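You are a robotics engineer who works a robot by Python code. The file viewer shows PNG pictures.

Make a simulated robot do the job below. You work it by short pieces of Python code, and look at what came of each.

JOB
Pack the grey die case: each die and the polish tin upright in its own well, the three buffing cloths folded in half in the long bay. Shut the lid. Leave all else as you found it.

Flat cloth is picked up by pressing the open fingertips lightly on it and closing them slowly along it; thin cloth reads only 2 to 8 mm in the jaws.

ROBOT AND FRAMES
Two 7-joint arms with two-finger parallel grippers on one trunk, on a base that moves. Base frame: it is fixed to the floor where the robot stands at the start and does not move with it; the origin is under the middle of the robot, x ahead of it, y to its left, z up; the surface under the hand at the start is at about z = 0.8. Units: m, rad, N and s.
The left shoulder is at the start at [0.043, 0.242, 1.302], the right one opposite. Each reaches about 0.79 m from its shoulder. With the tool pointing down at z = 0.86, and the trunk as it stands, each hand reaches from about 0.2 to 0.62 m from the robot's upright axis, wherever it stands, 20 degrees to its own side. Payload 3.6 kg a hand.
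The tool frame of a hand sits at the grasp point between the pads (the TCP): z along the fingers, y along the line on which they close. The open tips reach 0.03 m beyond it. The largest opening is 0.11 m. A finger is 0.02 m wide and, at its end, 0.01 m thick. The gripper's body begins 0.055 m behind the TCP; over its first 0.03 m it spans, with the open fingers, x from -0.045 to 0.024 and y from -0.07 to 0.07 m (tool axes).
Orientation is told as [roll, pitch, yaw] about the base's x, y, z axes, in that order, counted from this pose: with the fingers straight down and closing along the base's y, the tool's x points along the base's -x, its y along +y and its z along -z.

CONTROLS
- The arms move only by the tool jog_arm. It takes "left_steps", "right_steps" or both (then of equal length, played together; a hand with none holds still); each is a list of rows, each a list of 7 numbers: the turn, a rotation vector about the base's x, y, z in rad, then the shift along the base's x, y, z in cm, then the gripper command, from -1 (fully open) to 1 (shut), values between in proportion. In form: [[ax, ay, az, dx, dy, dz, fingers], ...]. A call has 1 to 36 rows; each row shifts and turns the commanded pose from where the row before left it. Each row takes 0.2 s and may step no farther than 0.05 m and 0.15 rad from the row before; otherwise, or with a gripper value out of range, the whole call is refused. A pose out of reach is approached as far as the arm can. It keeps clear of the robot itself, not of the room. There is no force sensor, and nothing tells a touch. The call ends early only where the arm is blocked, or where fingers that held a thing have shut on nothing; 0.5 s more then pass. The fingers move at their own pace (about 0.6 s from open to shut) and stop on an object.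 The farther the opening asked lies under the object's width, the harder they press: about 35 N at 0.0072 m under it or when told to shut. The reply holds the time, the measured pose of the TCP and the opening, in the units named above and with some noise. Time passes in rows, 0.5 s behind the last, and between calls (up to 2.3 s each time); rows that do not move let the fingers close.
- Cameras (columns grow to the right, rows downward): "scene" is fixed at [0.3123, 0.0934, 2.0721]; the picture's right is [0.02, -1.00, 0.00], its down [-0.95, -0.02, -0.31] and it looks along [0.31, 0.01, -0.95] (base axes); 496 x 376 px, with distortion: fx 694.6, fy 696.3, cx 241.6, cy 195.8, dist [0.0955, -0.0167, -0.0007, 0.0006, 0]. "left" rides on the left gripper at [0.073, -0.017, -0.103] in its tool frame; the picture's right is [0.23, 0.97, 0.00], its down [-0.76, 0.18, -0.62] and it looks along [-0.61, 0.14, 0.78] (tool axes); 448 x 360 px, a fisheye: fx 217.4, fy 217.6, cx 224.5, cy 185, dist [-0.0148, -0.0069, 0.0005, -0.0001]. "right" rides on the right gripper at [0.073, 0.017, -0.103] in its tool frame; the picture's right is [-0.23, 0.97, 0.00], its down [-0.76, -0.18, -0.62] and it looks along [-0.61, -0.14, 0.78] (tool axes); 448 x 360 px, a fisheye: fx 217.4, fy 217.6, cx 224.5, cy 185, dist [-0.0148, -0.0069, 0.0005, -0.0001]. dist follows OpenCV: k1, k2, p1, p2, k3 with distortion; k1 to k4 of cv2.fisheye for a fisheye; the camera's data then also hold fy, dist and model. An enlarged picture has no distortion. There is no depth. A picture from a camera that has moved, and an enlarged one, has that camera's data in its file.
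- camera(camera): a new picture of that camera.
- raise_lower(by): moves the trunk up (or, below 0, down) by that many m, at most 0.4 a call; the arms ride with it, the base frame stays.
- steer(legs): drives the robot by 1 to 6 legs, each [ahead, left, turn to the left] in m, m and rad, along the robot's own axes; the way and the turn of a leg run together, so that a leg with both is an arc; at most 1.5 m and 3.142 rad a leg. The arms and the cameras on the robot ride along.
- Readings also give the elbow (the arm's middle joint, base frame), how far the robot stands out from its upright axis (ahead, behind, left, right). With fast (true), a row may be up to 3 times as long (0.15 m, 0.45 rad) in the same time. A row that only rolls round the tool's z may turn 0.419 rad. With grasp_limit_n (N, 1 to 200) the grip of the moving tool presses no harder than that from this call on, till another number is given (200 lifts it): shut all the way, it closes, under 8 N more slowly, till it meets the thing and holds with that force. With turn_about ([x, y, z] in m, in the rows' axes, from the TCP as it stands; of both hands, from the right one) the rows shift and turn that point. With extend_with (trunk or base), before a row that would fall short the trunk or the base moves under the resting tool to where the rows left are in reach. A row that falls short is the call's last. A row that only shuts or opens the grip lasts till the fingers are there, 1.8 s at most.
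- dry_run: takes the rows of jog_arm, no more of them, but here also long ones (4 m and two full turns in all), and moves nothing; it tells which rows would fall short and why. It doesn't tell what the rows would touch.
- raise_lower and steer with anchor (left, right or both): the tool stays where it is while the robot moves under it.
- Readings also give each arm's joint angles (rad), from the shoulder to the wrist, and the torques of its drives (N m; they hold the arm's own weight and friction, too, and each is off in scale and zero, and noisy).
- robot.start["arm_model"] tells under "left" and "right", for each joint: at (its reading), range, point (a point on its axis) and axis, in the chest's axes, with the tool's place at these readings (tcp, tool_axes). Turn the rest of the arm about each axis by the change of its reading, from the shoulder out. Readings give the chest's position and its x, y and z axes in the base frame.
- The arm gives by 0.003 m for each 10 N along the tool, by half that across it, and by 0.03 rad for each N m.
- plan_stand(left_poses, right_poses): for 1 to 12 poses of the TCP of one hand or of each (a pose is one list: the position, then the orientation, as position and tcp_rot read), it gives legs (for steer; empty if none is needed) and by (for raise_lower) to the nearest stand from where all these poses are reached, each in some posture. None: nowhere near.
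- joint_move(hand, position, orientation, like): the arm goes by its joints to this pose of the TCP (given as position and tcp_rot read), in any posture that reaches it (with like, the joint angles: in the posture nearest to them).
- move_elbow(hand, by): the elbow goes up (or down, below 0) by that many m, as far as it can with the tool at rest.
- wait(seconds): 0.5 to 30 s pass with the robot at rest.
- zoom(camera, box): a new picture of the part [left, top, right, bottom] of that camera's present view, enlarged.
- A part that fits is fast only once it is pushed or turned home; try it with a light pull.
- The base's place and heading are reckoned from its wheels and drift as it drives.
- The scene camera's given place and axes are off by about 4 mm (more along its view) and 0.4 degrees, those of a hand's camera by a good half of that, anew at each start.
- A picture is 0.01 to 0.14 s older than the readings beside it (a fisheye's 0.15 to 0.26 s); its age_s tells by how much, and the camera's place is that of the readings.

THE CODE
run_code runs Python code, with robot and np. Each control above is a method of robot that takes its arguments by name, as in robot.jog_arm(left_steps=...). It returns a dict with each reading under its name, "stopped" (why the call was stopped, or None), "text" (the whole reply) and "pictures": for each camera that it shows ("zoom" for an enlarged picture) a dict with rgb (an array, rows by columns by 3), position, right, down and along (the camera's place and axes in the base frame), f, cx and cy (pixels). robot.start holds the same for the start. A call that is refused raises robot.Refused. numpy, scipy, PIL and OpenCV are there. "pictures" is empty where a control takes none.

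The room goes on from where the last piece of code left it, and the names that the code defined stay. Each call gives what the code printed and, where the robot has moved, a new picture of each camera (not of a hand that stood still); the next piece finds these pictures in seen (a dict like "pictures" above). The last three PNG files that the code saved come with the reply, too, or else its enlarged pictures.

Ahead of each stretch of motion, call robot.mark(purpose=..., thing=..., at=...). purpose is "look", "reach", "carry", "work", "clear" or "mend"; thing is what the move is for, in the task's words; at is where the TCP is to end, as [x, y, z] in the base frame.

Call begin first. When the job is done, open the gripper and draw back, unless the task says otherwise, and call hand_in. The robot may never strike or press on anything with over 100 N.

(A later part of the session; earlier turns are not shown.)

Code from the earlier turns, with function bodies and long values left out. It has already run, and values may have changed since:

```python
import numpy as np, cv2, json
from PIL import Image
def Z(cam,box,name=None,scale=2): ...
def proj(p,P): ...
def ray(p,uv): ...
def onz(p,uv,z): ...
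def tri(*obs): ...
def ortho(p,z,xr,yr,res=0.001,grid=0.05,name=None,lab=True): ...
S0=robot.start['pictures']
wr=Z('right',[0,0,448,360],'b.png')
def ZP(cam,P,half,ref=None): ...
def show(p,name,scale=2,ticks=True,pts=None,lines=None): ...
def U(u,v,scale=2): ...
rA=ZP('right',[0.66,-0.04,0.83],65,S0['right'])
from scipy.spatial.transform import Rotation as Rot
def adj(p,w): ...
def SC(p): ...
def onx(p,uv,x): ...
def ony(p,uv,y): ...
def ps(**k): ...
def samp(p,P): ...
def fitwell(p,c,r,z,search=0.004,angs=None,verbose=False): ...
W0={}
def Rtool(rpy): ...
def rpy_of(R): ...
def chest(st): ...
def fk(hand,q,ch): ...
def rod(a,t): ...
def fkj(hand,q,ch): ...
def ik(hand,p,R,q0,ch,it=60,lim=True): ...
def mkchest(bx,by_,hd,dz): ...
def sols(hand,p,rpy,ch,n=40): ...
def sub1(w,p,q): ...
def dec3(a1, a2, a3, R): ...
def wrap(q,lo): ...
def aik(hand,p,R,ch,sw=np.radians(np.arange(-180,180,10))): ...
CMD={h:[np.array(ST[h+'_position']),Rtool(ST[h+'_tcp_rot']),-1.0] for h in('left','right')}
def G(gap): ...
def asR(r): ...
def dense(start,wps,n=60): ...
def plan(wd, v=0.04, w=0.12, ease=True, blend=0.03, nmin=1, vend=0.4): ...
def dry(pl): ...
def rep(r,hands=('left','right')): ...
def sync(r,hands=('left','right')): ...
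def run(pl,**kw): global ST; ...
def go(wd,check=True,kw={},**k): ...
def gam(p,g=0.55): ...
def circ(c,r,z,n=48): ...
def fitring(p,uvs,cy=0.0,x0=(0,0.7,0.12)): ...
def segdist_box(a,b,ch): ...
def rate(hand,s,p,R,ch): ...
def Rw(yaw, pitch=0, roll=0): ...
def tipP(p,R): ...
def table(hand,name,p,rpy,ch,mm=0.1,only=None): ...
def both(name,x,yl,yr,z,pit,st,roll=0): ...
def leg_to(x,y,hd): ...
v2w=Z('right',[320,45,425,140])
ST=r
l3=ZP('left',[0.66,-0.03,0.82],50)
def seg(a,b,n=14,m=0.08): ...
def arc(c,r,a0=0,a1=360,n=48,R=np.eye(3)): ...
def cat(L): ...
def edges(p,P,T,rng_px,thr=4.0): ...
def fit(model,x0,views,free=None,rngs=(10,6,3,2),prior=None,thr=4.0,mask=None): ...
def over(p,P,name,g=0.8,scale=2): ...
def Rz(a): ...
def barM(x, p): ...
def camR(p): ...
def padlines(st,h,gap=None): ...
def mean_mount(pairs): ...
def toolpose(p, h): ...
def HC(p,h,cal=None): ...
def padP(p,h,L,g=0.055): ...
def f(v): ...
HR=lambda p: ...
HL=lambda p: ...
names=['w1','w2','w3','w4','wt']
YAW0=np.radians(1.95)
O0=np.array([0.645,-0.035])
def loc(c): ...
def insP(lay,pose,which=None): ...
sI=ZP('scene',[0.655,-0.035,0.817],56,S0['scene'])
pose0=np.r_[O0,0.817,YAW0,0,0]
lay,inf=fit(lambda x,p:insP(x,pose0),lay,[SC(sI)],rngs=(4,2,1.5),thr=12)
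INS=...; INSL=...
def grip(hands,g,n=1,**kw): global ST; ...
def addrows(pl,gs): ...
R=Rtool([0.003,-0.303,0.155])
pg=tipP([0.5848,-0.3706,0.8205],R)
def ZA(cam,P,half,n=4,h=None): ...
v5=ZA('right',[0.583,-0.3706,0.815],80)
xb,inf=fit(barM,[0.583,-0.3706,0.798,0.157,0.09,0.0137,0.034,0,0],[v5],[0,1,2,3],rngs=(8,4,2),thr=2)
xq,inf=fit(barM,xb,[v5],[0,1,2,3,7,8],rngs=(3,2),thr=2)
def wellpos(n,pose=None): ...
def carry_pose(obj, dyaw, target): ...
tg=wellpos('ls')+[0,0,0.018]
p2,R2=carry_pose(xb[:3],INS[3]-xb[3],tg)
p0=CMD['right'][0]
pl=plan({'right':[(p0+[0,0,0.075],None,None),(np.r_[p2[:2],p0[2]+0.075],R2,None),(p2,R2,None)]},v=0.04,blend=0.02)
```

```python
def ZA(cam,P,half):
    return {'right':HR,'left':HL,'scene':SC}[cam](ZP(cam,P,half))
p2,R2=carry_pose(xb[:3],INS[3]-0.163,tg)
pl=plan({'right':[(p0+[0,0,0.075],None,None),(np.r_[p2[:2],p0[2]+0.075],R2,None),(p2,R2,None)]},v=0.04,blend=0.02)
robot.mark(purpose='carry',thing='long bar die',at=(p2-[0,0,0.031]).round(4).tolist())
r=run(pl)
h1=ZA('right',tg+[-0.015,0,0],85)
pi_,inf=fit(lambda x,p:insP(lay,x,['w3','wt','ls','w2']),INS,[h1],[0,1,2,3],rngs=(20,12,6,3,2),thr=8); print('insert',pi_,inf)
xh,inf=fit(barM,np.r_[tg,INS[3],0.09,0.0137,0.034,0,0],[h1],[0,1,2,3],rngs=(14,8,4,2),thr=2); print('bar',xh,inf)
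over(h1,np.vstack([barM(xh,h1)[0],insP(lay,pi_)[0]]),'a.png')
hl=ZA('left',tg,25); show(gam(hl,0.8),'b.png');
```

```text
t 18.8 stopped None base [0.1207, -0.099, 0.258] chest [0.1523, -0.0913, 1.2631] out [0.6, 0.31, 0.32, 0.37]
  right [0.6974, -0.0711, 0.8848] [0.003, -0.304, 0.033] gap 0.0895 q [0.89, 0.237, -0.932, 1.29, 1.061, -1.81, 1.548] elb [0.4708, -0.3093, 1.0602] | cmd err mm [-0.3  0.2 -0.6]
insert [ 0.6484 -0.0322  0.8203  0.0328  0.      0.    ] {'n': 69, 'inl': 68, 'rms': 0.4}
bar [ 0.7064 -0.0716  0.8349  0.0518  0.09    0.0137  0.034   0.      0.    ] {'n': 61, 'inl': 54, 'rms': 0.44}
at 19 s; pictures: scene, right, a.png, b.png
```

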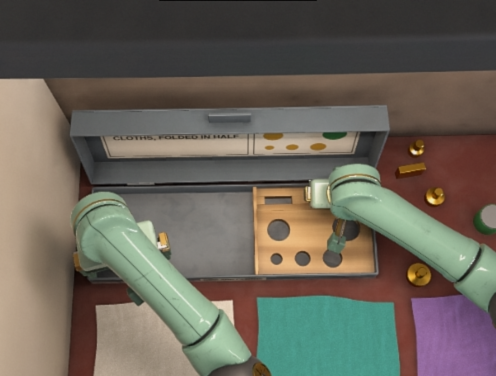

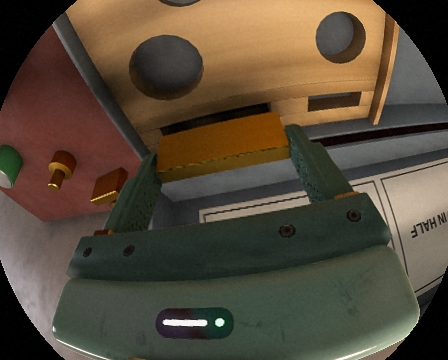

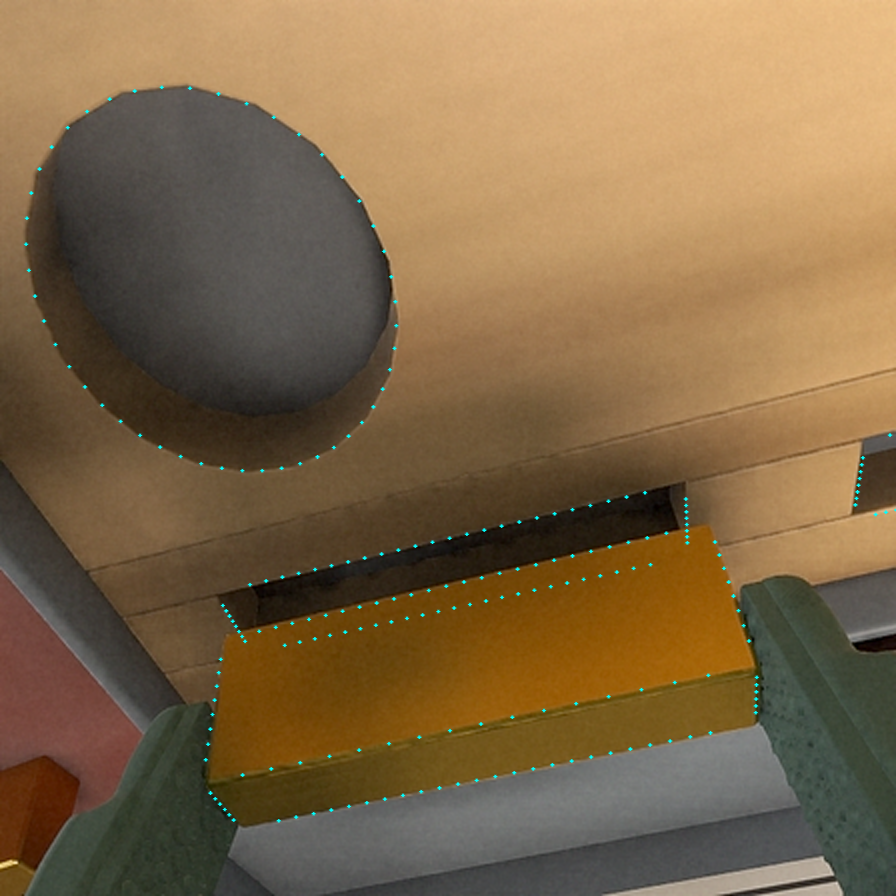

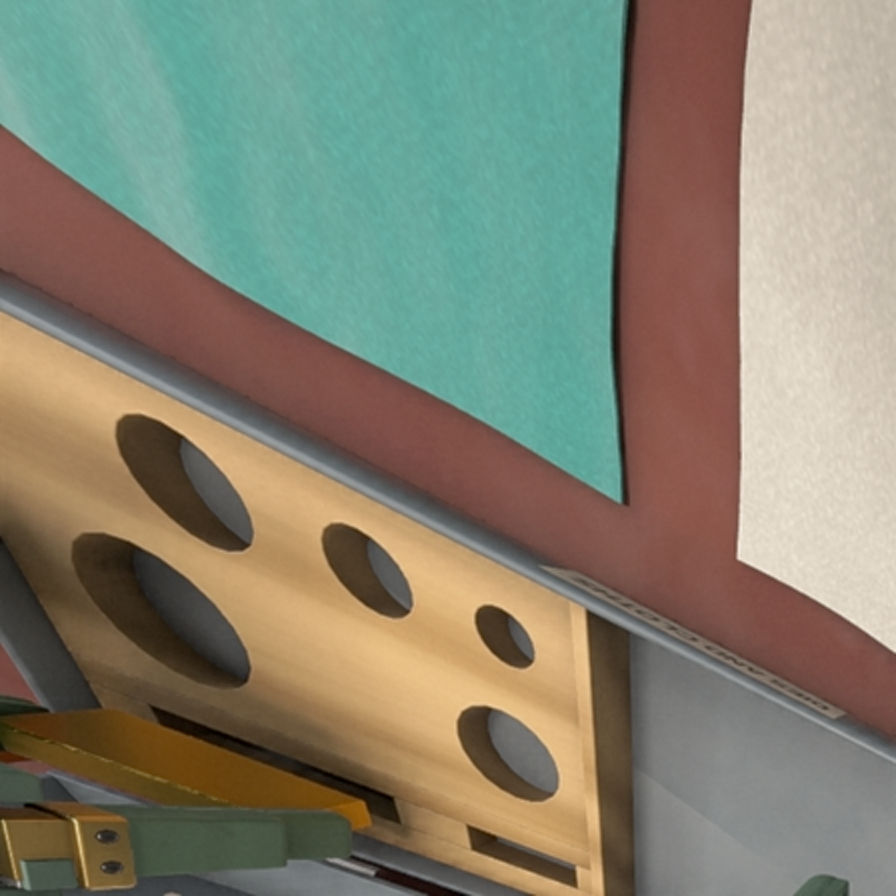

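```python
def poseR(x): return Rz(x[3])@Rot.from_rotvec([x[4],x[5],0]).as_matrix()
def hitbox(o,P,c,R,lo,hi):
    a=(o-c)@R; d=(P-o)@R; d=np.where(np.abs(d)<1e-9,1e-9,d)
    t1=(np.array(lo)-a)/d;t2=(np.array(hi)-a)/d; tn=np.minimum(t1,t2).max(1); tf=np.maximum(t1,t2).min(1)
    return (tn<tf)&(tn<0.995)&(tf>0)
def handocc(o,P,h='right',pad=0.001):
    c=np.array(ST[h+'_position']);R=Rtool(ST[h+'_tcp_rot']); g=ST[h+'_finger_gap']/2
    m=hitbox(o,P,c,R,[-.01-pad,g+0.0012,-.06],[.01+pad,g+.012+pad,.03+pad])|hitbox(o,P,c,R,[-.01-pad,-g-.012-pad,-.06],[.01+pad,-g-0.0012,.03+pad])
    m|=hitbox(o,P,c,R,[-.011-pad,g+.004,-.06],[.011+pad,g+.02,.012])|hitbox(o,P,c,R,[-.011-pad,-g-.02,-.06],[.011+pad,-g-.004,.012])
    return m|hitbox(o,P,c,R,[-.045,-.07,-.09],[.026,.07,-.053])
def rbox(x,p,dims,r=0.0008,ref=None):
    R=poseR(x); hs=np.array([dims[1]/2,dims[0]/2,dims[2]/2]); c=np.array(x[:3])+R@[0,0,hs[2]]
    xr=x if ref is None else ref; Rr=poseR(xr); o=Rr.T@(p['position']-np.array(xr[:3]))-[0,0,hs[2]]; L=[]
    for ax in range(3):
        i,j=[k for k in range(3) if k!=ax]
        for si in(-1,1):
            for sj in(-1,1):
                if (si*o[i]>hs[i])==(sj*o[j]>hs[j]): continue
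                a=np.zeros(3);a[i]=si*(hs[i]-r);a[j]=sj*(hs[j]-r);b=a.copy();a[ax]=-hs[ax]+.002;b[ax]=hs[ax]-.002
                P,T=seg(a,b,int(6+hs[ax]*500),0.0); n=np.cross(T,P-o); n/=np.linalg.norm(n,axis=1)[:,None]
                out=np.zeros(3);out[i]=si;out[j]=sj; n*=np.sign(n@out)[:,None]
                L.append(((P+r*n)@R.T+c,T@R.T))
    return cat(L)
def fit_insert(views,x0,objocc,which=None,tilt=0.006,rngs=(14,8,4,2)):
    mask=lambda p,P: ~(handocc(p['position'],P)|objocc(p['position'],P))
    return fit(lambda x,p:insP(lay,x,which),x0,views,None,rngs=rngs,thr=6,mask=mask,prior=lambda y:np.array([y[4],y[5]])/tilt*0.5)
def rel(xo,xi,n):
    Ri=poseR(xi); d=Ri.T@(np.array(xo[:3])-wellpos(n,xi)); a=Rot.from_matrix(Ri.T@poseR(xo)).as_rotvec()
    return d,a
DL=(0.09,0.014,0.034)
xo=np.r_[xh[:4],0,0]
occ=lambda o,P: hitbox(o,P,xo[:3],poseR(xo),[-.009,-.047,-.002],[.009,.047,.036])
hA=ZA('right',tg+[0,-0.03,0.0],40);hB=ZA('right',tg+[0,0.03,0.0],40);hC=ZA('right',wellpos('w4')+[0.025,0,0],55);hD=ZA('right',wellpos('wt'),50)
xi,inf=fit_insert([hA,hB,hC,hD],pi_,occ); print('insert',xi,inf)
msk=lambda p,P:~handocc(p['position'],P)
for H in(0.034,0.035):
  for fr in ([0,1,2,3],[0,1,2,3,4,5]):
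    ref=xo.copy(); x1,inf=fit(lambda x,p:rbox(x,p,(0.09,0.014,H),ref=ref),xo,[hA,hB],fr,rngs=(10,6,3,2),thr=2,mask=msk); d,a=rel(x1,xi,'ls'); print(H,x1,inf,'rel mm',(d*1000).round(2),a)
    if H==0.034: x34=x1
over(hA,np.vstack([rbox(x34,hA,DL)[0],insP(lay,xi)[0]]),'a.png');over(hB,np.vstack([rbox(x34,hB,DL)[0],insP(lay,xi)[0]]),'b.png')
xl,inf=fit_insert([hl],INSL,occ); print('left insert',xl,inf)
def reframe(p,xa,xb_):  # move the camera so that the insert it sees at xa lies at xb_
    Rd=poseR(xb_)@poseR(xa).T; q=dict(p); q['position']=Rd@(p['position']-xa[:3])+xb_[:3]
    for k in('right','down','along'): q[k]=Rd@p[k]
    return q
hl2=reframe(hl,xl,xi); im=over(hl2,rbox(x34,hl2,DL)[0],None,scale=4); Image.fromarray(im[1300:1792,0:900]).save('c.png')
```

```text
insert [ 0.6483 -0.0323  0.8194  0.0351 -0.013  -0.0091] {'n': 209, 'inl': 204, 'rms': 0.36}
0.034 [ 0.7058 -0.0708  0.8346  0.0381  0.      0.    ] {'n': 48, 'inl': 44, 'rms': 0.23} rel mm [-2.86  2.96 14.21] [0.013  0.0091 0.003 ]
0.034 [ 0.7047 -0.0709  0.8357  0.04    0.0021  0.0442] {'n': 50, 'inl': 48, 'rms': 0.23} rel mm [-4.01  2.92 15.34] [0.015  0.0533 0.0052]
0.035 [ 0.7058 -0.0709  0.8346  0.0382  0.      0.    ] {'n': 60, 'inl': 58, 'rms': 0.22} rel mm [-2.86  2.94 14.24] [0.013  0.0091 0.0031]
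0.035 [ 0.7058 -0.0708  0.8347  0.0401  0.002   0.0021] {'n': 56, 'inl': 53, 'rms': 0.22} rel mm [-2.91  2.96 14.27] [0.0151 0.0111 0.0051]
left insert [ 0.6454 -0.0348  0.8198  0.0304 -0.0073  0.0068] {'n': 316, 'inl': 316, 'rms': 0.27}
at 19 s; pictures: a.png, b.png, c.png
```

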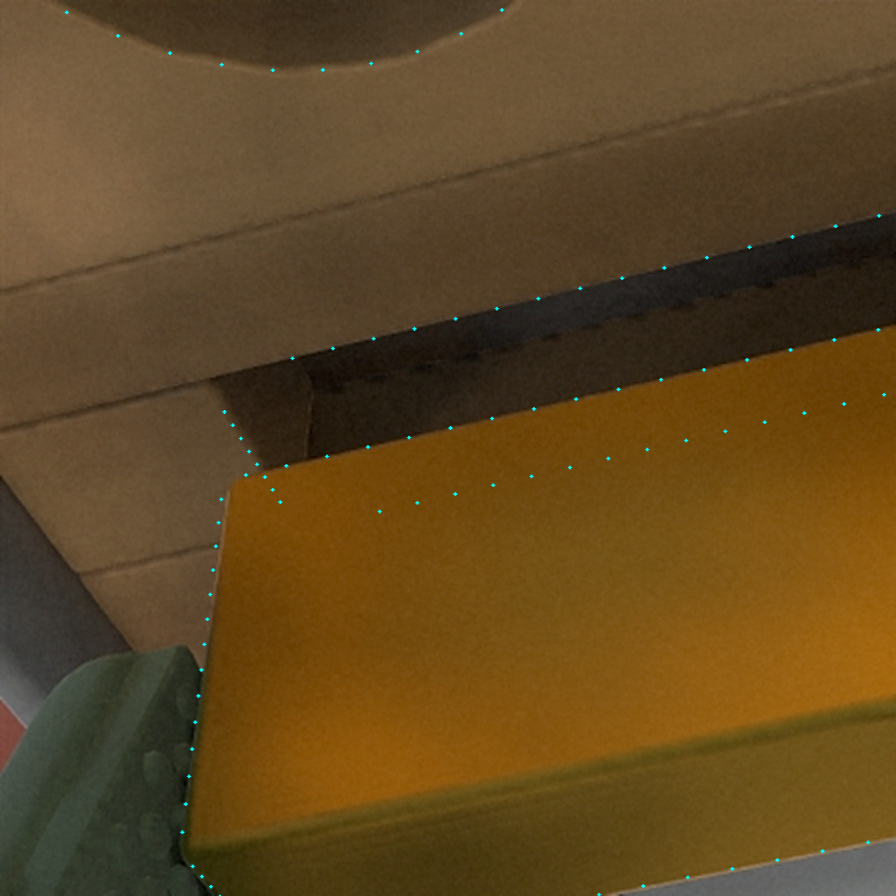

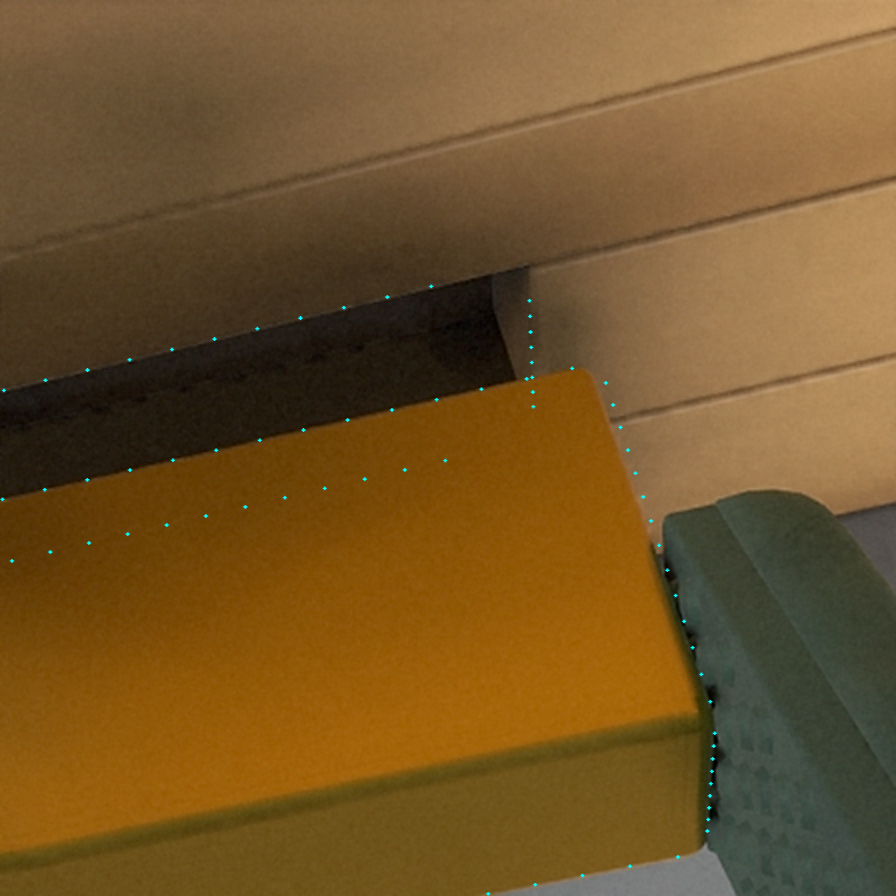

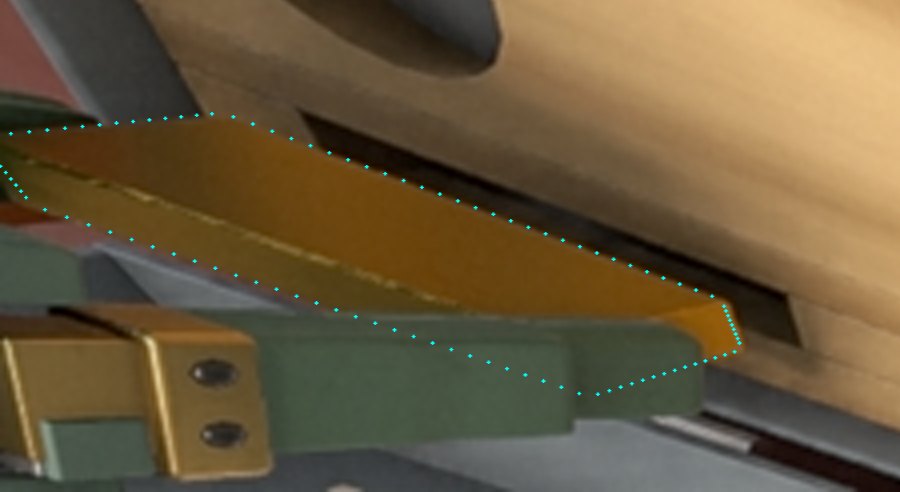

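```python
ref=xo.copy(); xj,inf=fit(lambda x,p:rbox(x,p,(0.09,0.014,0.035),ref=ref),x34,[hA,hB,hl2],None,rngs=(6,3,2),thr=2,mask=msk); d,a=rel(xj,xi,'ls'); print(xj,inf,(d*1000).round(2),a)
def corr_pose(xo,xi,n,hgt,rot=True,gain=1.0):
    Ri=poseR(xi); tgt=wellpos(n,xi)+Ri@[0,0,hgt]
    Rd=Ri@poseR(xo).T if rot else np.eye(3)
    return tgt+Rd@(CMD['right'][0]-np.array(xo[:3])), Rd@CMD['right'][1], tgt
p3,R3,tgt=corr_pose(xj,xi,'ls',0.0025); print(p3-CMD['right'][0],Rot.from_matrix(R3@CMD['right'][1].T).as_rotvec())
pl=plan({'right':[(p3,R3,None)]},v=0.007); r=run(pl)
hA=ZA('right',tgt+[0,-0.03,0.01],42);hB=ZA('right',tgt+[0,0.03,0.01],42);hC=ZA('right',wellpos('w4',xi)+[0.025,0,0],55);hD=ZA('right',wellpos('wt',xi),50); hl=ZA('left',tgt,25)
xo=np.r_[tgt,xi[3:]]
xi2,inf=fit_insert([hA,hB,hC,hD],xi,occ); print('insert',xi2,inf)
xl,inf=fit_insert([hl],xl,occ); hl2=reframe(hl,xl,xi2)
ref=xo.copy(); xj,inf=fit(lambda x,p:rbox(x,p,(0.09,0.014,0.035),ref=ref),xo,[hA,hB,hl2],None,rngs=(8,4,2),thr=2,mask=msk); d,a=rel(xj,xi2,'ls'); print(xj,inf,(d*1000).round(2),a)
over(hA,np.vstack([rbox(xj,hA,(0.09,0.014,0.035))[0],insP(lay,xi2)[0]]),'a.png');over(hB,np.vstack([rbox(xj,hB,(0.09,0.014,0.035))[0],insP(lay,xi2)[0]]),'b.png')
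im=over(hl2,rbox(xj,hl2,(0.09,0.014,0.035))[0],None,scale=4); Image.fromarray(im[1300:1792,0:900]).save('c.png')
```

```text
[ 0.7058 -0.0708  0.8347  0.0401  0.0021  0.0018] {'n': 104, 'inl': 103, 'rms': 0.28} [-2.92  2.96 14.28] [0.0151 0.0108 0.0051]
[ 0.0026 -0.0022 -0.0118] [-0.0146 -0.0114 -0.0051]
t 19.6 stopped None base [0.1207, -0.099, 0.258] chest [0.1523, -0.0913, 1.2631] out [0.6, 0.31, 0.32, 0.37]
  right [0.7003, -0.074, 0.8732] [-0.014, -0.314, 0.035] gap 0.0895 q [0.885, 0.23, -0.948, 1.255, 1.021, -1.768, 1.529] elb [0.47, -0.3069, 1.0583] | cmd err mm [ 0.  -0.5 -0.4]
insert [ 0.6486 -0.0324  0.818   0.0392 -0.0131 -0.0109] {'n': 186, 'inl': 183, 'rms': 0.38}
[ 0.7089 -0.0749  0.8233  0.0282 -0.0245  0.0075] {'n': 128, 'inl': 116, 'rms': 0.26} [-0.55 -1.18  4.1 ] [-0.0115  0.0186 -0.0108]
at 20 s; pictures: scene, right, a.png, b.png, c.png
```

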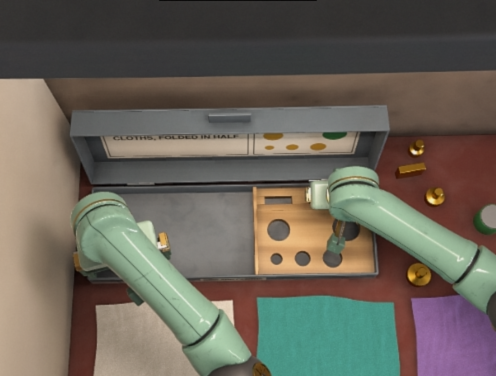

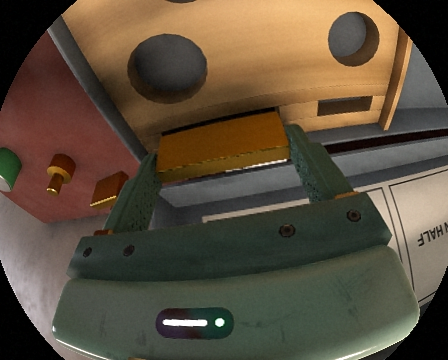

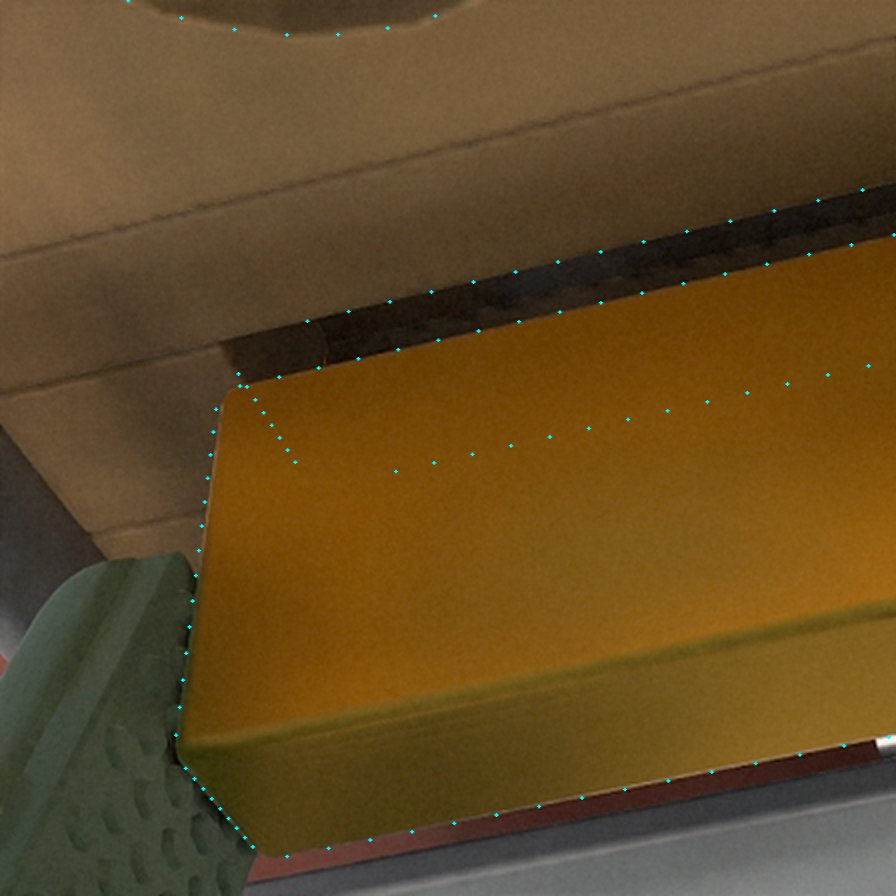

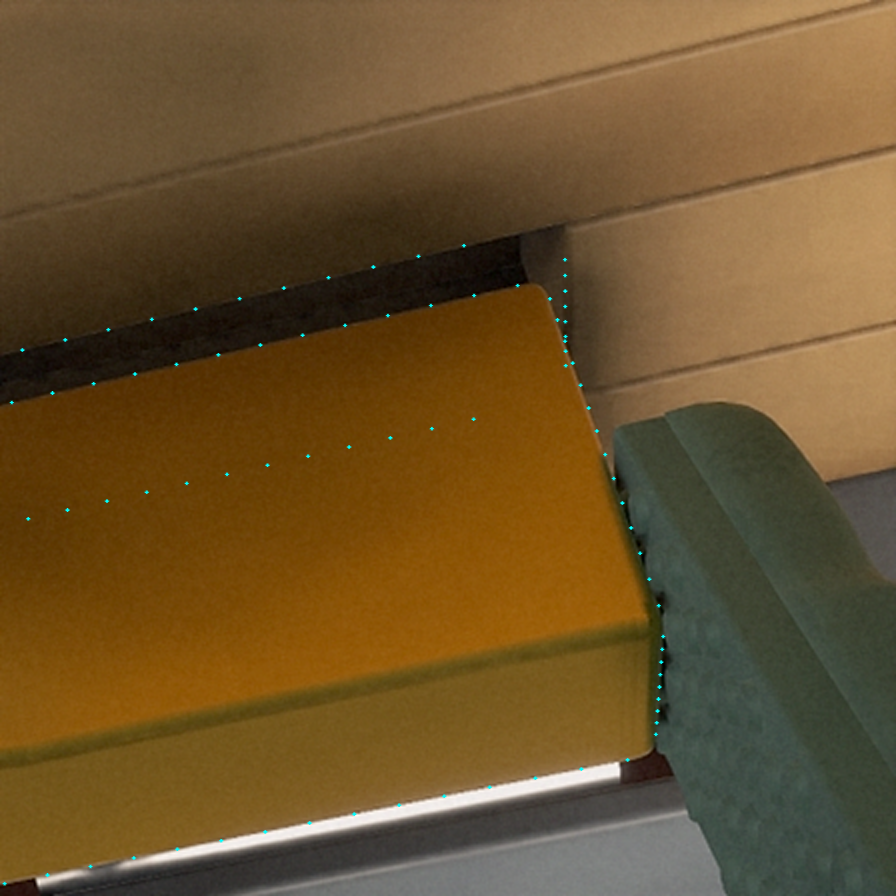

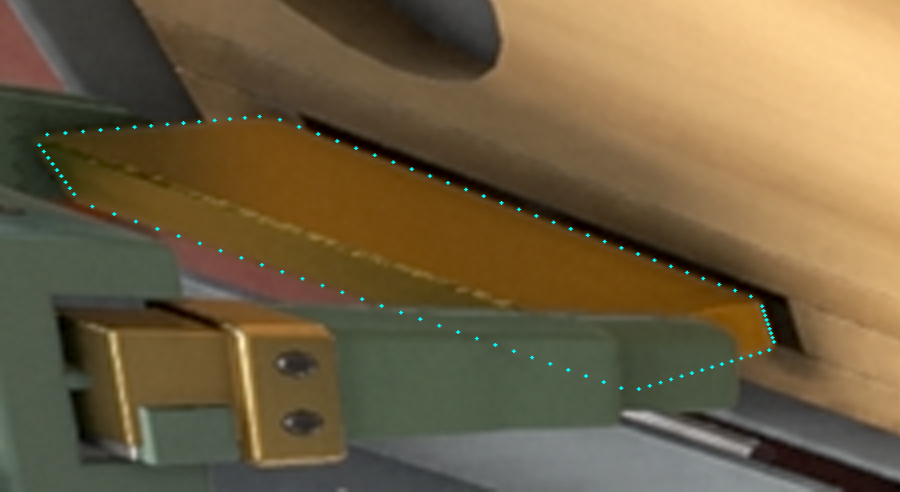

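```python
DL=(0.09,0.014,0.035)
hA=ZA('right',tgt+[0,-0.03,0.01],42);hB=ZA('right',tgt+[0,0.03,0.01],42);hC=ZA('right',wellpos('w4',xi)+[0.025,0,0],55);hD=ZA('right',wellpos('wt',xi),50); hl=ZA('left',tgt,25)
print(toolpose(ZP('right',tgt,40),'right')[0],CMD['right'][0])
xi2,inf=fit_insert([hA,hB,hC,hD],xi,occ); print('insert',xi2,inf)
xl,inf=fit_insert([hl],xl,occ); hl2=reframe(hl,xl,xi2)
for vs in([hA,hB,hl2],[hA,hB]):
  ref=xo.copy(); xj_,inf=fit(lambda x,p:rbox(x,p,DL,ref=ref),xo,vs,None,rngs=(8,4,2),thr=2,mask=msk); d,a=rel(xj_,xi2,'ls'); print(xj_,inf,(d*1000).round(2),a)
  if len(vs)==3: xj=xj_
over(hA,np.vstack([rbox(xj,hA,DL)[0],insP(lay,xi2)[0]]),'a.png');over(hB,np.vstack([rbox(xj,hB,DL)[0],insP(lay,xi2)[0]]),'b.png');
```

```text
[ 0.7004 -0.0741  0.8734] [ 0.7003 -0.0735  0.8736]
insert [ 0.6486 -0.0324  0.8181  0.0387 -0.014  -0.01  ] {'n': 195, 'inl': 190, 'rms': 0.38}
[ 0.7089 -0.075   0.8234  0.027  -0.026   0.007 ] {'n': 134, 'inl': 127, 'rms': 0.27} [-0.52 -1.17  4.08] [-0.0119  0.0173 -0.0116]
[ 0.7089 -0.0749  0.8234  0.0271 -0.0256  0.0067] {'n': 82, 'inl': 75, 'rms': 0.28} [-0.53 -1.15  4.09] [-0.0116  0.0169 -0.0114]
at 20 s; pictures: a.png, b.png
```

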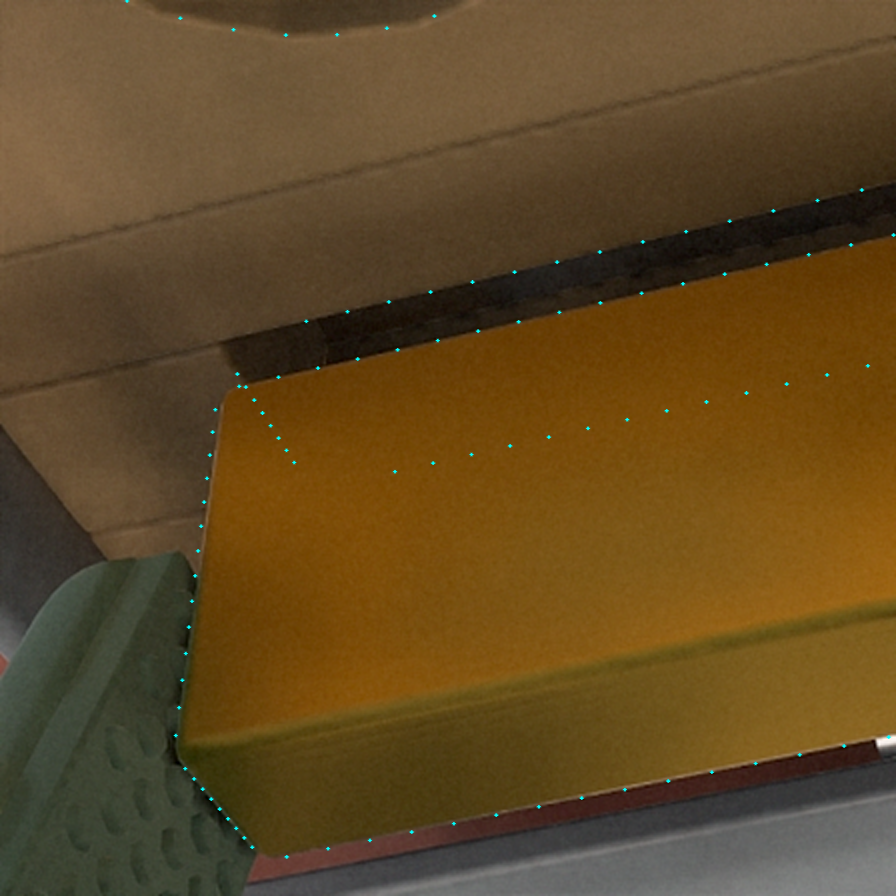

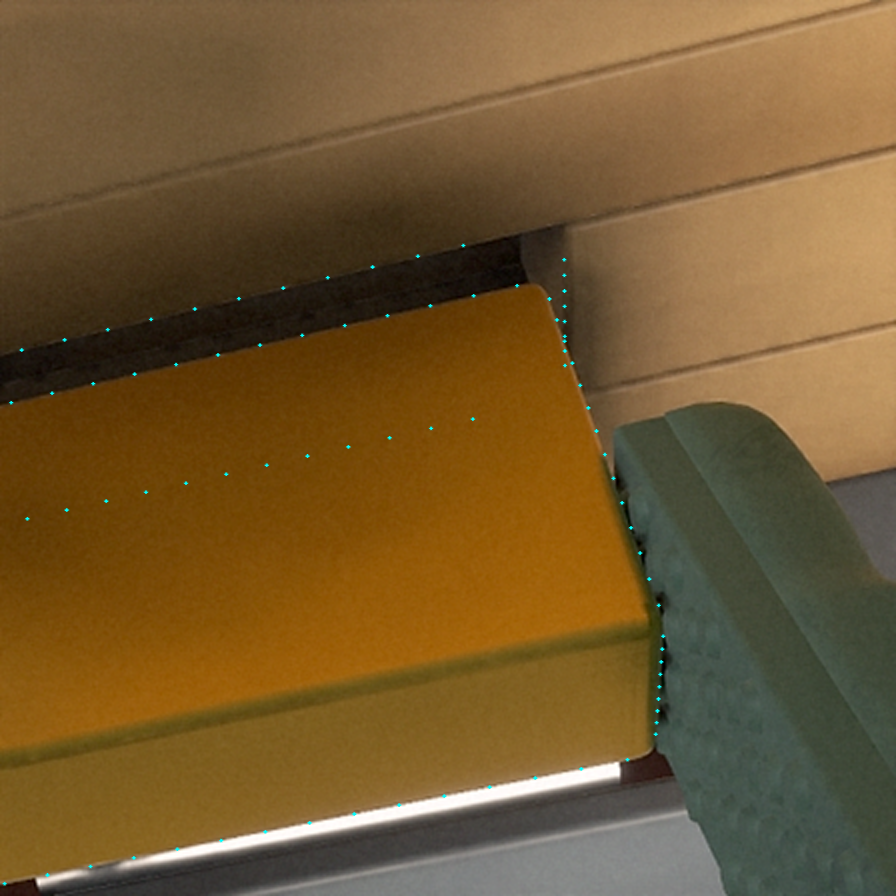

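```python
def settle():
    global ST
    ST=robot.wait(seconds=0.5); return ST
settle(); rep(ST,['right'])
hA=ZA('right',tgt+[0,-0.03,0.01],42);hB=ZA('right',tgt+[0,0.03,0.01],42);hC=ZA('right',wellpos('w4',xi)+[0.025,0,0],55);hD=ZA('right',wellpos('wt',xi),50); hl=ZA('left',tgt,25)
xi2,inf=fit_insert([hA,hB,hC,hD],xi,occ); print('insert',xi2,inf)
xl,inf=fit_insert([hl],xl,occ); hl2=reframe(hl,xl,xi2)
ref=xo.copy(); xj,inf=fit(lambda x,p:rbox(x,p,DL,ref=ref),xo,[hA,hB,hl2],None,rngs=(8,4,2),thr=2,mask=msk); d,a=rel(xj,xi2,'ls'); print(xj,inf,(d*1000).round(2),a)
over(hA,np.vstack([rbox(xj,hA,DL)[0],insP(lay,xi2)[0]]),'a.png');
```

```text
t 20.1 stopped None base [0.1207, -0.099, 0.258] chest [0.1523, -0.0913, 1.2631] out [0.6, 0.31, 0.32, 0.37]
  right [0.7003, -0.0741, 0.8733] [-0.013, -0.314, 0.033] gap 0.0895 q [0.885, 0.232, -0.946, 1.257, 1.021, -1.77, 1.531] elb [0.4701, -0.3081, 1.0581] | cmd err mm [ 0.  -0.6 -0.3]
insert [ 0.6485 -0.0317  0.8199  0.0364 -0.0079 -0.0055] {'n': 174, 'inl': 169, 'rms': 0.3}
[ 0.7087 -0.0751  0.8234  0.0245 -0.0285  0.0106] {'n': 128, 'inl': 122, 'rms': 0.3} [-0.54 -1.88  2.88] [-0.0206  0.0163 -0.0118]
at 20 s; pictures: scene, a.png
```

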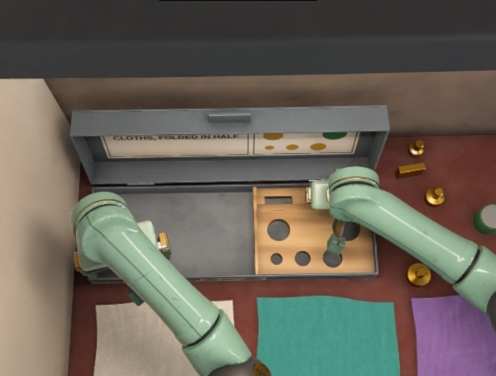

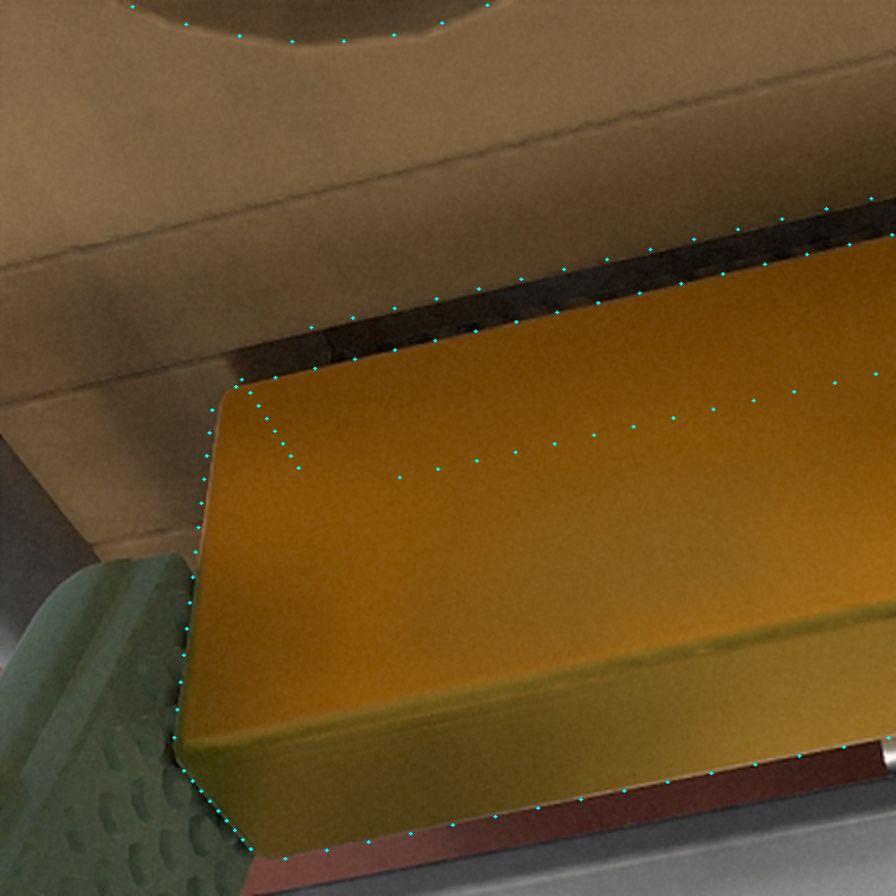

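```python
def boxocc(x,dims,pad=0.0006): return lambda o,P: hitbox(o,P,np.array(x[:3]),poseR(x),[-dims[1]/2-pad,-dims[0]/2-pad,-pad*.5],[dims[1]/2+pad,dims[0]/2+pad,dims[2]+pad])
xi2,inf=fit_insert([hA,hB,hC,hD],xi2,boxocc(xj,DL),rngs=(3,2,2)); print('insert',xi2,inf)
hl2=reframe(hl,xl,xi2)
ref=xo.copy(); xj,inf=fit(lambda x,p:rbox(x,p,DL,ref=ref),xj,[hA,hB,hl2],None,rngs=(4,2),thr=2,mask=msk); d,a=rel(xj,xi2,'ls'); print(xj,inf,(d*1000).round(2),a)
x4,inf=fit(lambda x,p:rbox(x,p,DL,ref=ref),np.r_[xj[:4],xi2[4:]],[hA,hB,hl2],[0,1,2,3],rngs=(4,2),thr=2,mask=msk); d,a=rel(x4,xi2,'ls'); print(x4,inf,(d*1000).round(2),a)
over(hB,np.vstack([rbox(xj,hB,DL)[0],insP(lay,xi2)[0]]),'a.png')
im=over(hl2,np.vstack([rbox(xj,hl2,DL)[0],insP(lay,xi2)[0]]),None,scale=4); Image.fromarray(im[1300:1792,0:1200]).save('c.png')
```

```text
insert [ 0.6485 -0.0317  0.8201  0.0356 -0.0117 -0.0079] {'n': 196, 'inl': 189, 'rms': 0.37}
[ 0.7087 -0.0751  0.8235  0.0248 -0.0283  0.0094] {'n': 127, 'inl': 121, 'rms': 0.26} [-0.47 -1.85  2.33] [-0.0166  0.0175 -0.0106]
[ 0.7086 -0.0749  0.8237  0.0389 -0.0117 -0.0079] {'n': 122, 'inl': 109, 'rms': 0.35} [-0.57 -1.62  2.59] [ 0.     -0.      0.0033]
at 20 s; pictures: a.png, c.png
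```

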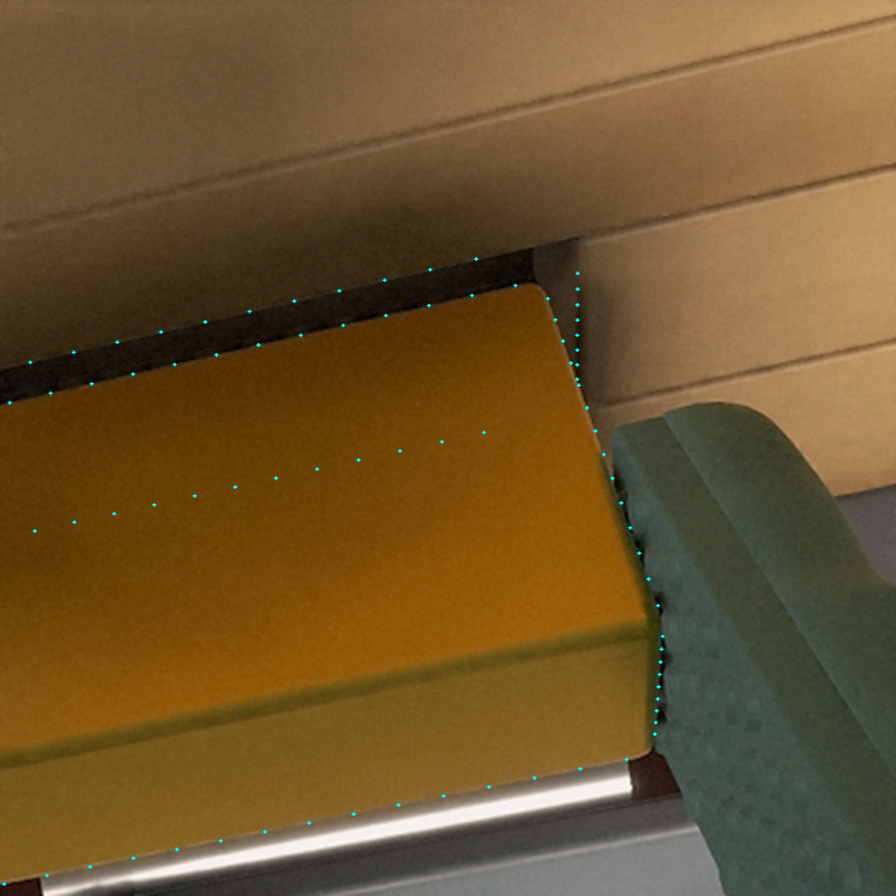

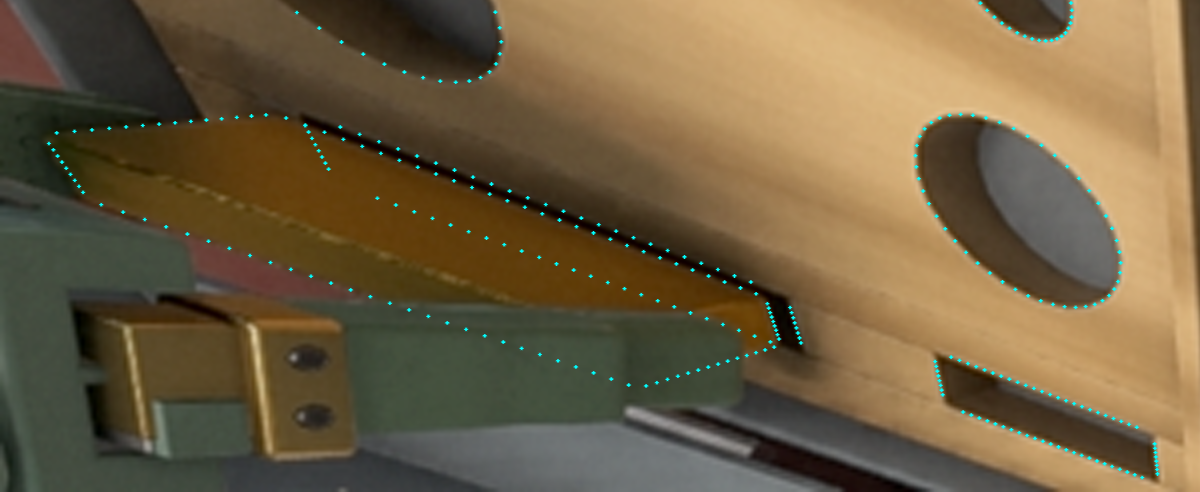

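```python
cw=wellpos('wt',xi2); Ri=poseR(xi2)
dp,inf=fit(lambda x,p:arc(cw-Ri@[0,0,x[0]],lay[14],-70,50,24,R=Ri),[0.014],[hD],rngs=(10,5,2),thr=2); print('depth',dp,inf)
dp2,inf=fit(lambda x,p:arc(wellpos('w4',pose0)-[0,0,x[0]],lay[11],-50,40,24),[0.014],[SC(sI)],rngs=(3,2),thr=2); print('depth',dp2,inf)
over(hD,arc(cw-Ri@[0,0,dp[0]],lay[14],-70,50,24,R=Ri)[0],'a.png');
```

```text
depth [0.0181] {'n': 20, 'inl': 18, 'rms': 0.52}
depth [0.0177] {'n': 22, 'inl': 22, 'rms': 0.16}
at 20 s; pictures: a.png
```

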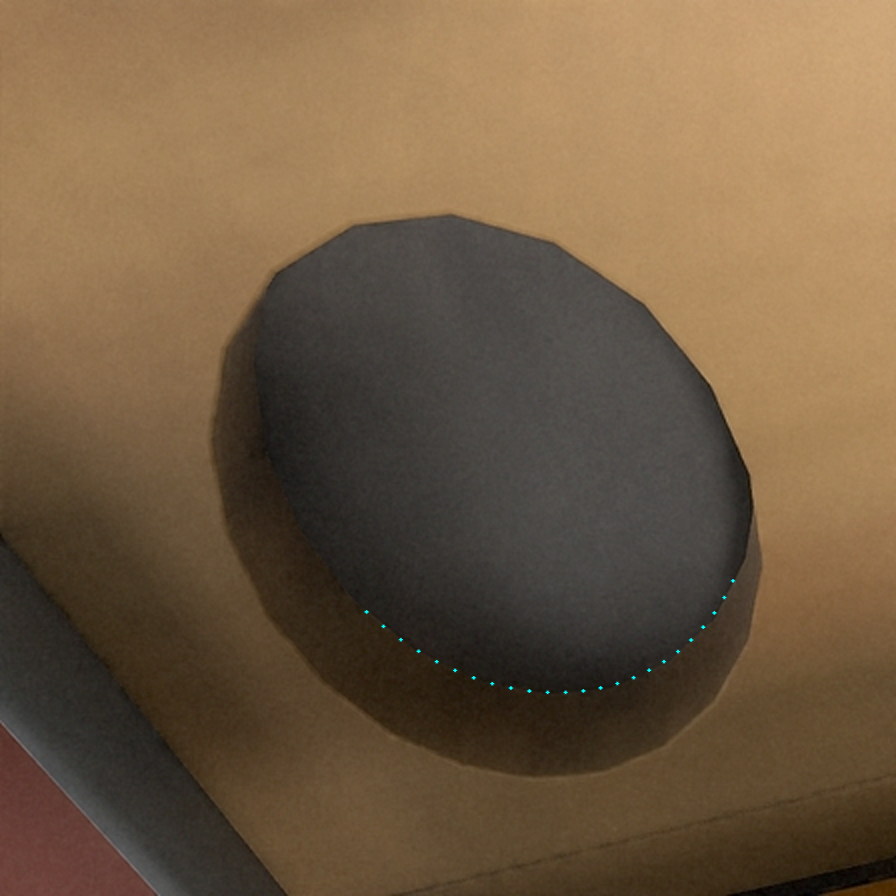

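```python
Ri=poseR(xi2); c0=CMD['right'][0].copy(); Rn=Rot.from_rotvec([0.004,-0.004,0.002]).as_matrix()
sh=Ri@[0.0005,0.0017,0]+(Rn-np.eye(3))@(c0-xj[:3])
pa=c0+sh+Ri@[0,0,-0.0008]; pb=c0+sh+Ri@[0,0,-0.0024-0.0163]
def rows_to(h,pts):
    P=[CMD[h][0]];Q=[CMD[h][1]];Gs=[CMD[h][2]]
    for p,R,g in pts:
        P.append(P[-1] if p is None else np.array(p,float));Q.append(Q[-1] if R is None else asR(R));Gs.append(Gs[-1] if g is None else g)
    rows=[[*map(float,Rot.from_matrix(Q[i+1]@Q[i].T).as_rotvec()),*map(float,(P[i+1]-P[i])*100),float(Gs[i+1])] for i in range(len(pts))]
    return {h:dict(rows=rows,P=np.array(P),Q=np.array(Q),G=np.array(Gs))}
pl=rows_to('right',[(pa,Rn@CMD['right'][1],None)]+[(pa+(pb-pa)*t,None,None) for t in(0.06,0.2,0.45,0.75,1.0)])
tq0=np.array(ST['right_joint torques']); r=run(pl); print(tq0,r['right_joint torques'])
hA=ZA('right',wellpos('ls',xi2),75); show(gam(hA,0.8),'a.png'); hl=ZA('left',tgt,25); Image.fromarray(show(gam(hl,0.8),None,4)[1100:1792,0:1200]).save('b.png')
```

```text
t 21.7 stopped None base [0.1207, -0.099, 0.258] chest [0.1523, -0.0913, 1.2631] out [0.6, 0.31, 0.32, 0.36]
  right [0.7001, -0.0724, 0.8543] [-0.012, -0.314, 0.035] gap 0.0895 q [0.874, 0.215, -0.963, 1.199, 0.977, -1.695, 1.496] elb [0.467, -0.303, 1.054] | cmd err mm [-0.5 -0.2 -0.5]
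[25.87 -1.48  7.95  7.98 -0.45  0.05  0.  ] [24.76, -1.54, 7.87, 8.08, -0.34, 0.19, 0.06]
at 22 s; pictures: scene, right, a.png, b.png
```

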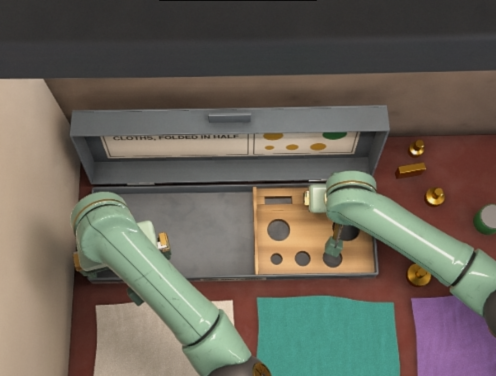

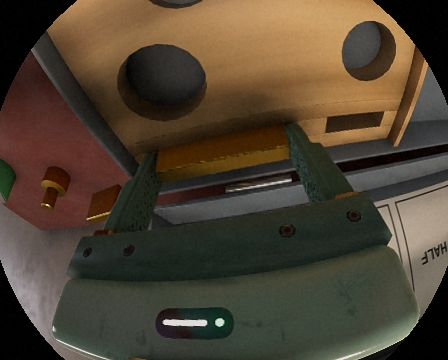

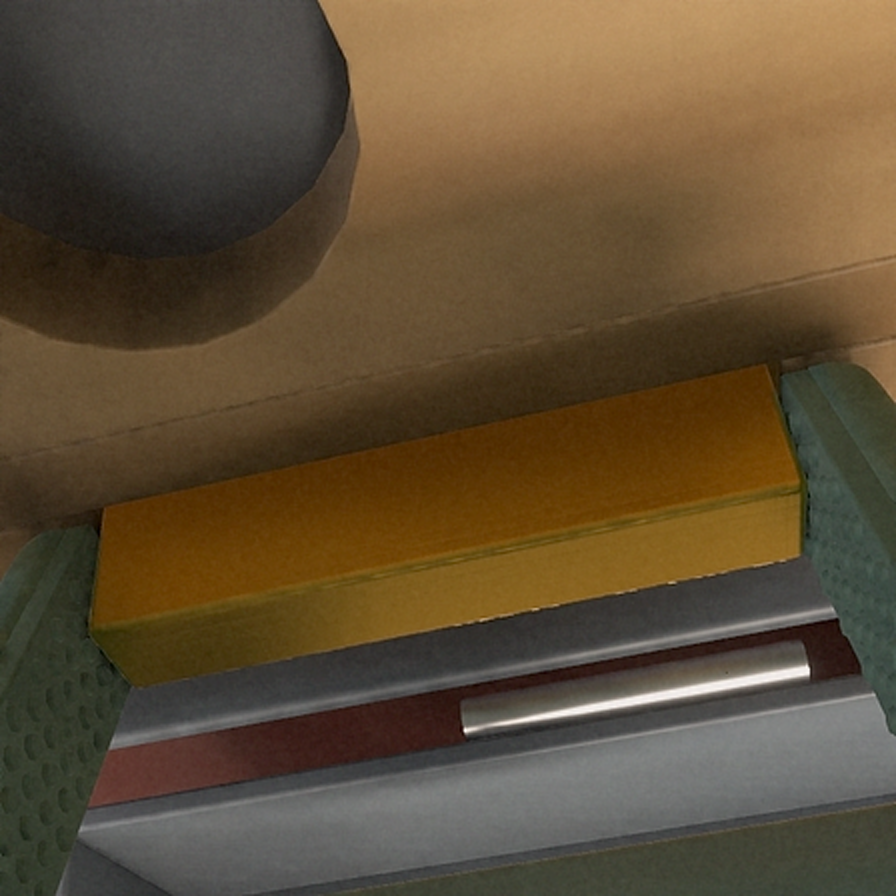

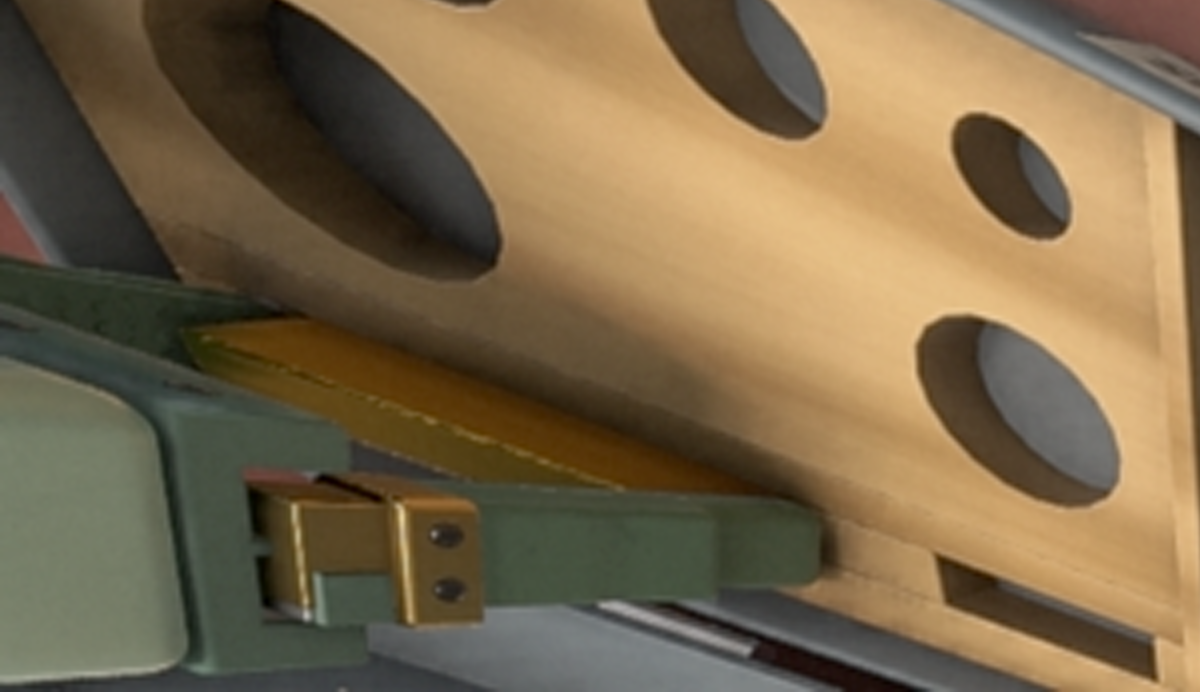

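```python
def tool_on_x(p,h,uv,x):
    c,Rt=toolpose(p,h); q=HC(p,h); o=Rt.T@(q['position']-c); d=Rt.T@ray(q,uv); return o+d*(x-o[0])/d[0]
for uv in[(157,700),(800,700),(245,570),(650,522),(240,562),(165,720),(790,722),(235,840),(636,840)]: print(uv,tool_on_x(wr,'right',U(*uv),0.02))
sH=ZA('scene',[0.68,-0.07,0.97],50); show(sH,'a.png')
l9=ZA('left',[0.67,-0.07,0.95],60); show(gam(l9,0.8),'b.png')
```

```text
(157, 700) [ 0.02   -0.0542 -0.0986]
(800, 700) [ 0.02    0.0538 -0.099 ]
(245, 570) [ 0.02   -0.055  -0.0739]
(650, 522) [ 0.02    0.0537 -0.0734]
(240, 562) [ 0.02   -0.0592 -0.0713]
(165, 720) [ 0.02   -0.0488 -0.1011]
(790, 722) [ 0.02    0.0509 -0.1008]
(235, 840) [ 0.02   -0.0231 -0.111 ]
(636, 840) [ 0.02    0.0282 -0.1088]
at 22 s; pictures: a.png, b.png
```

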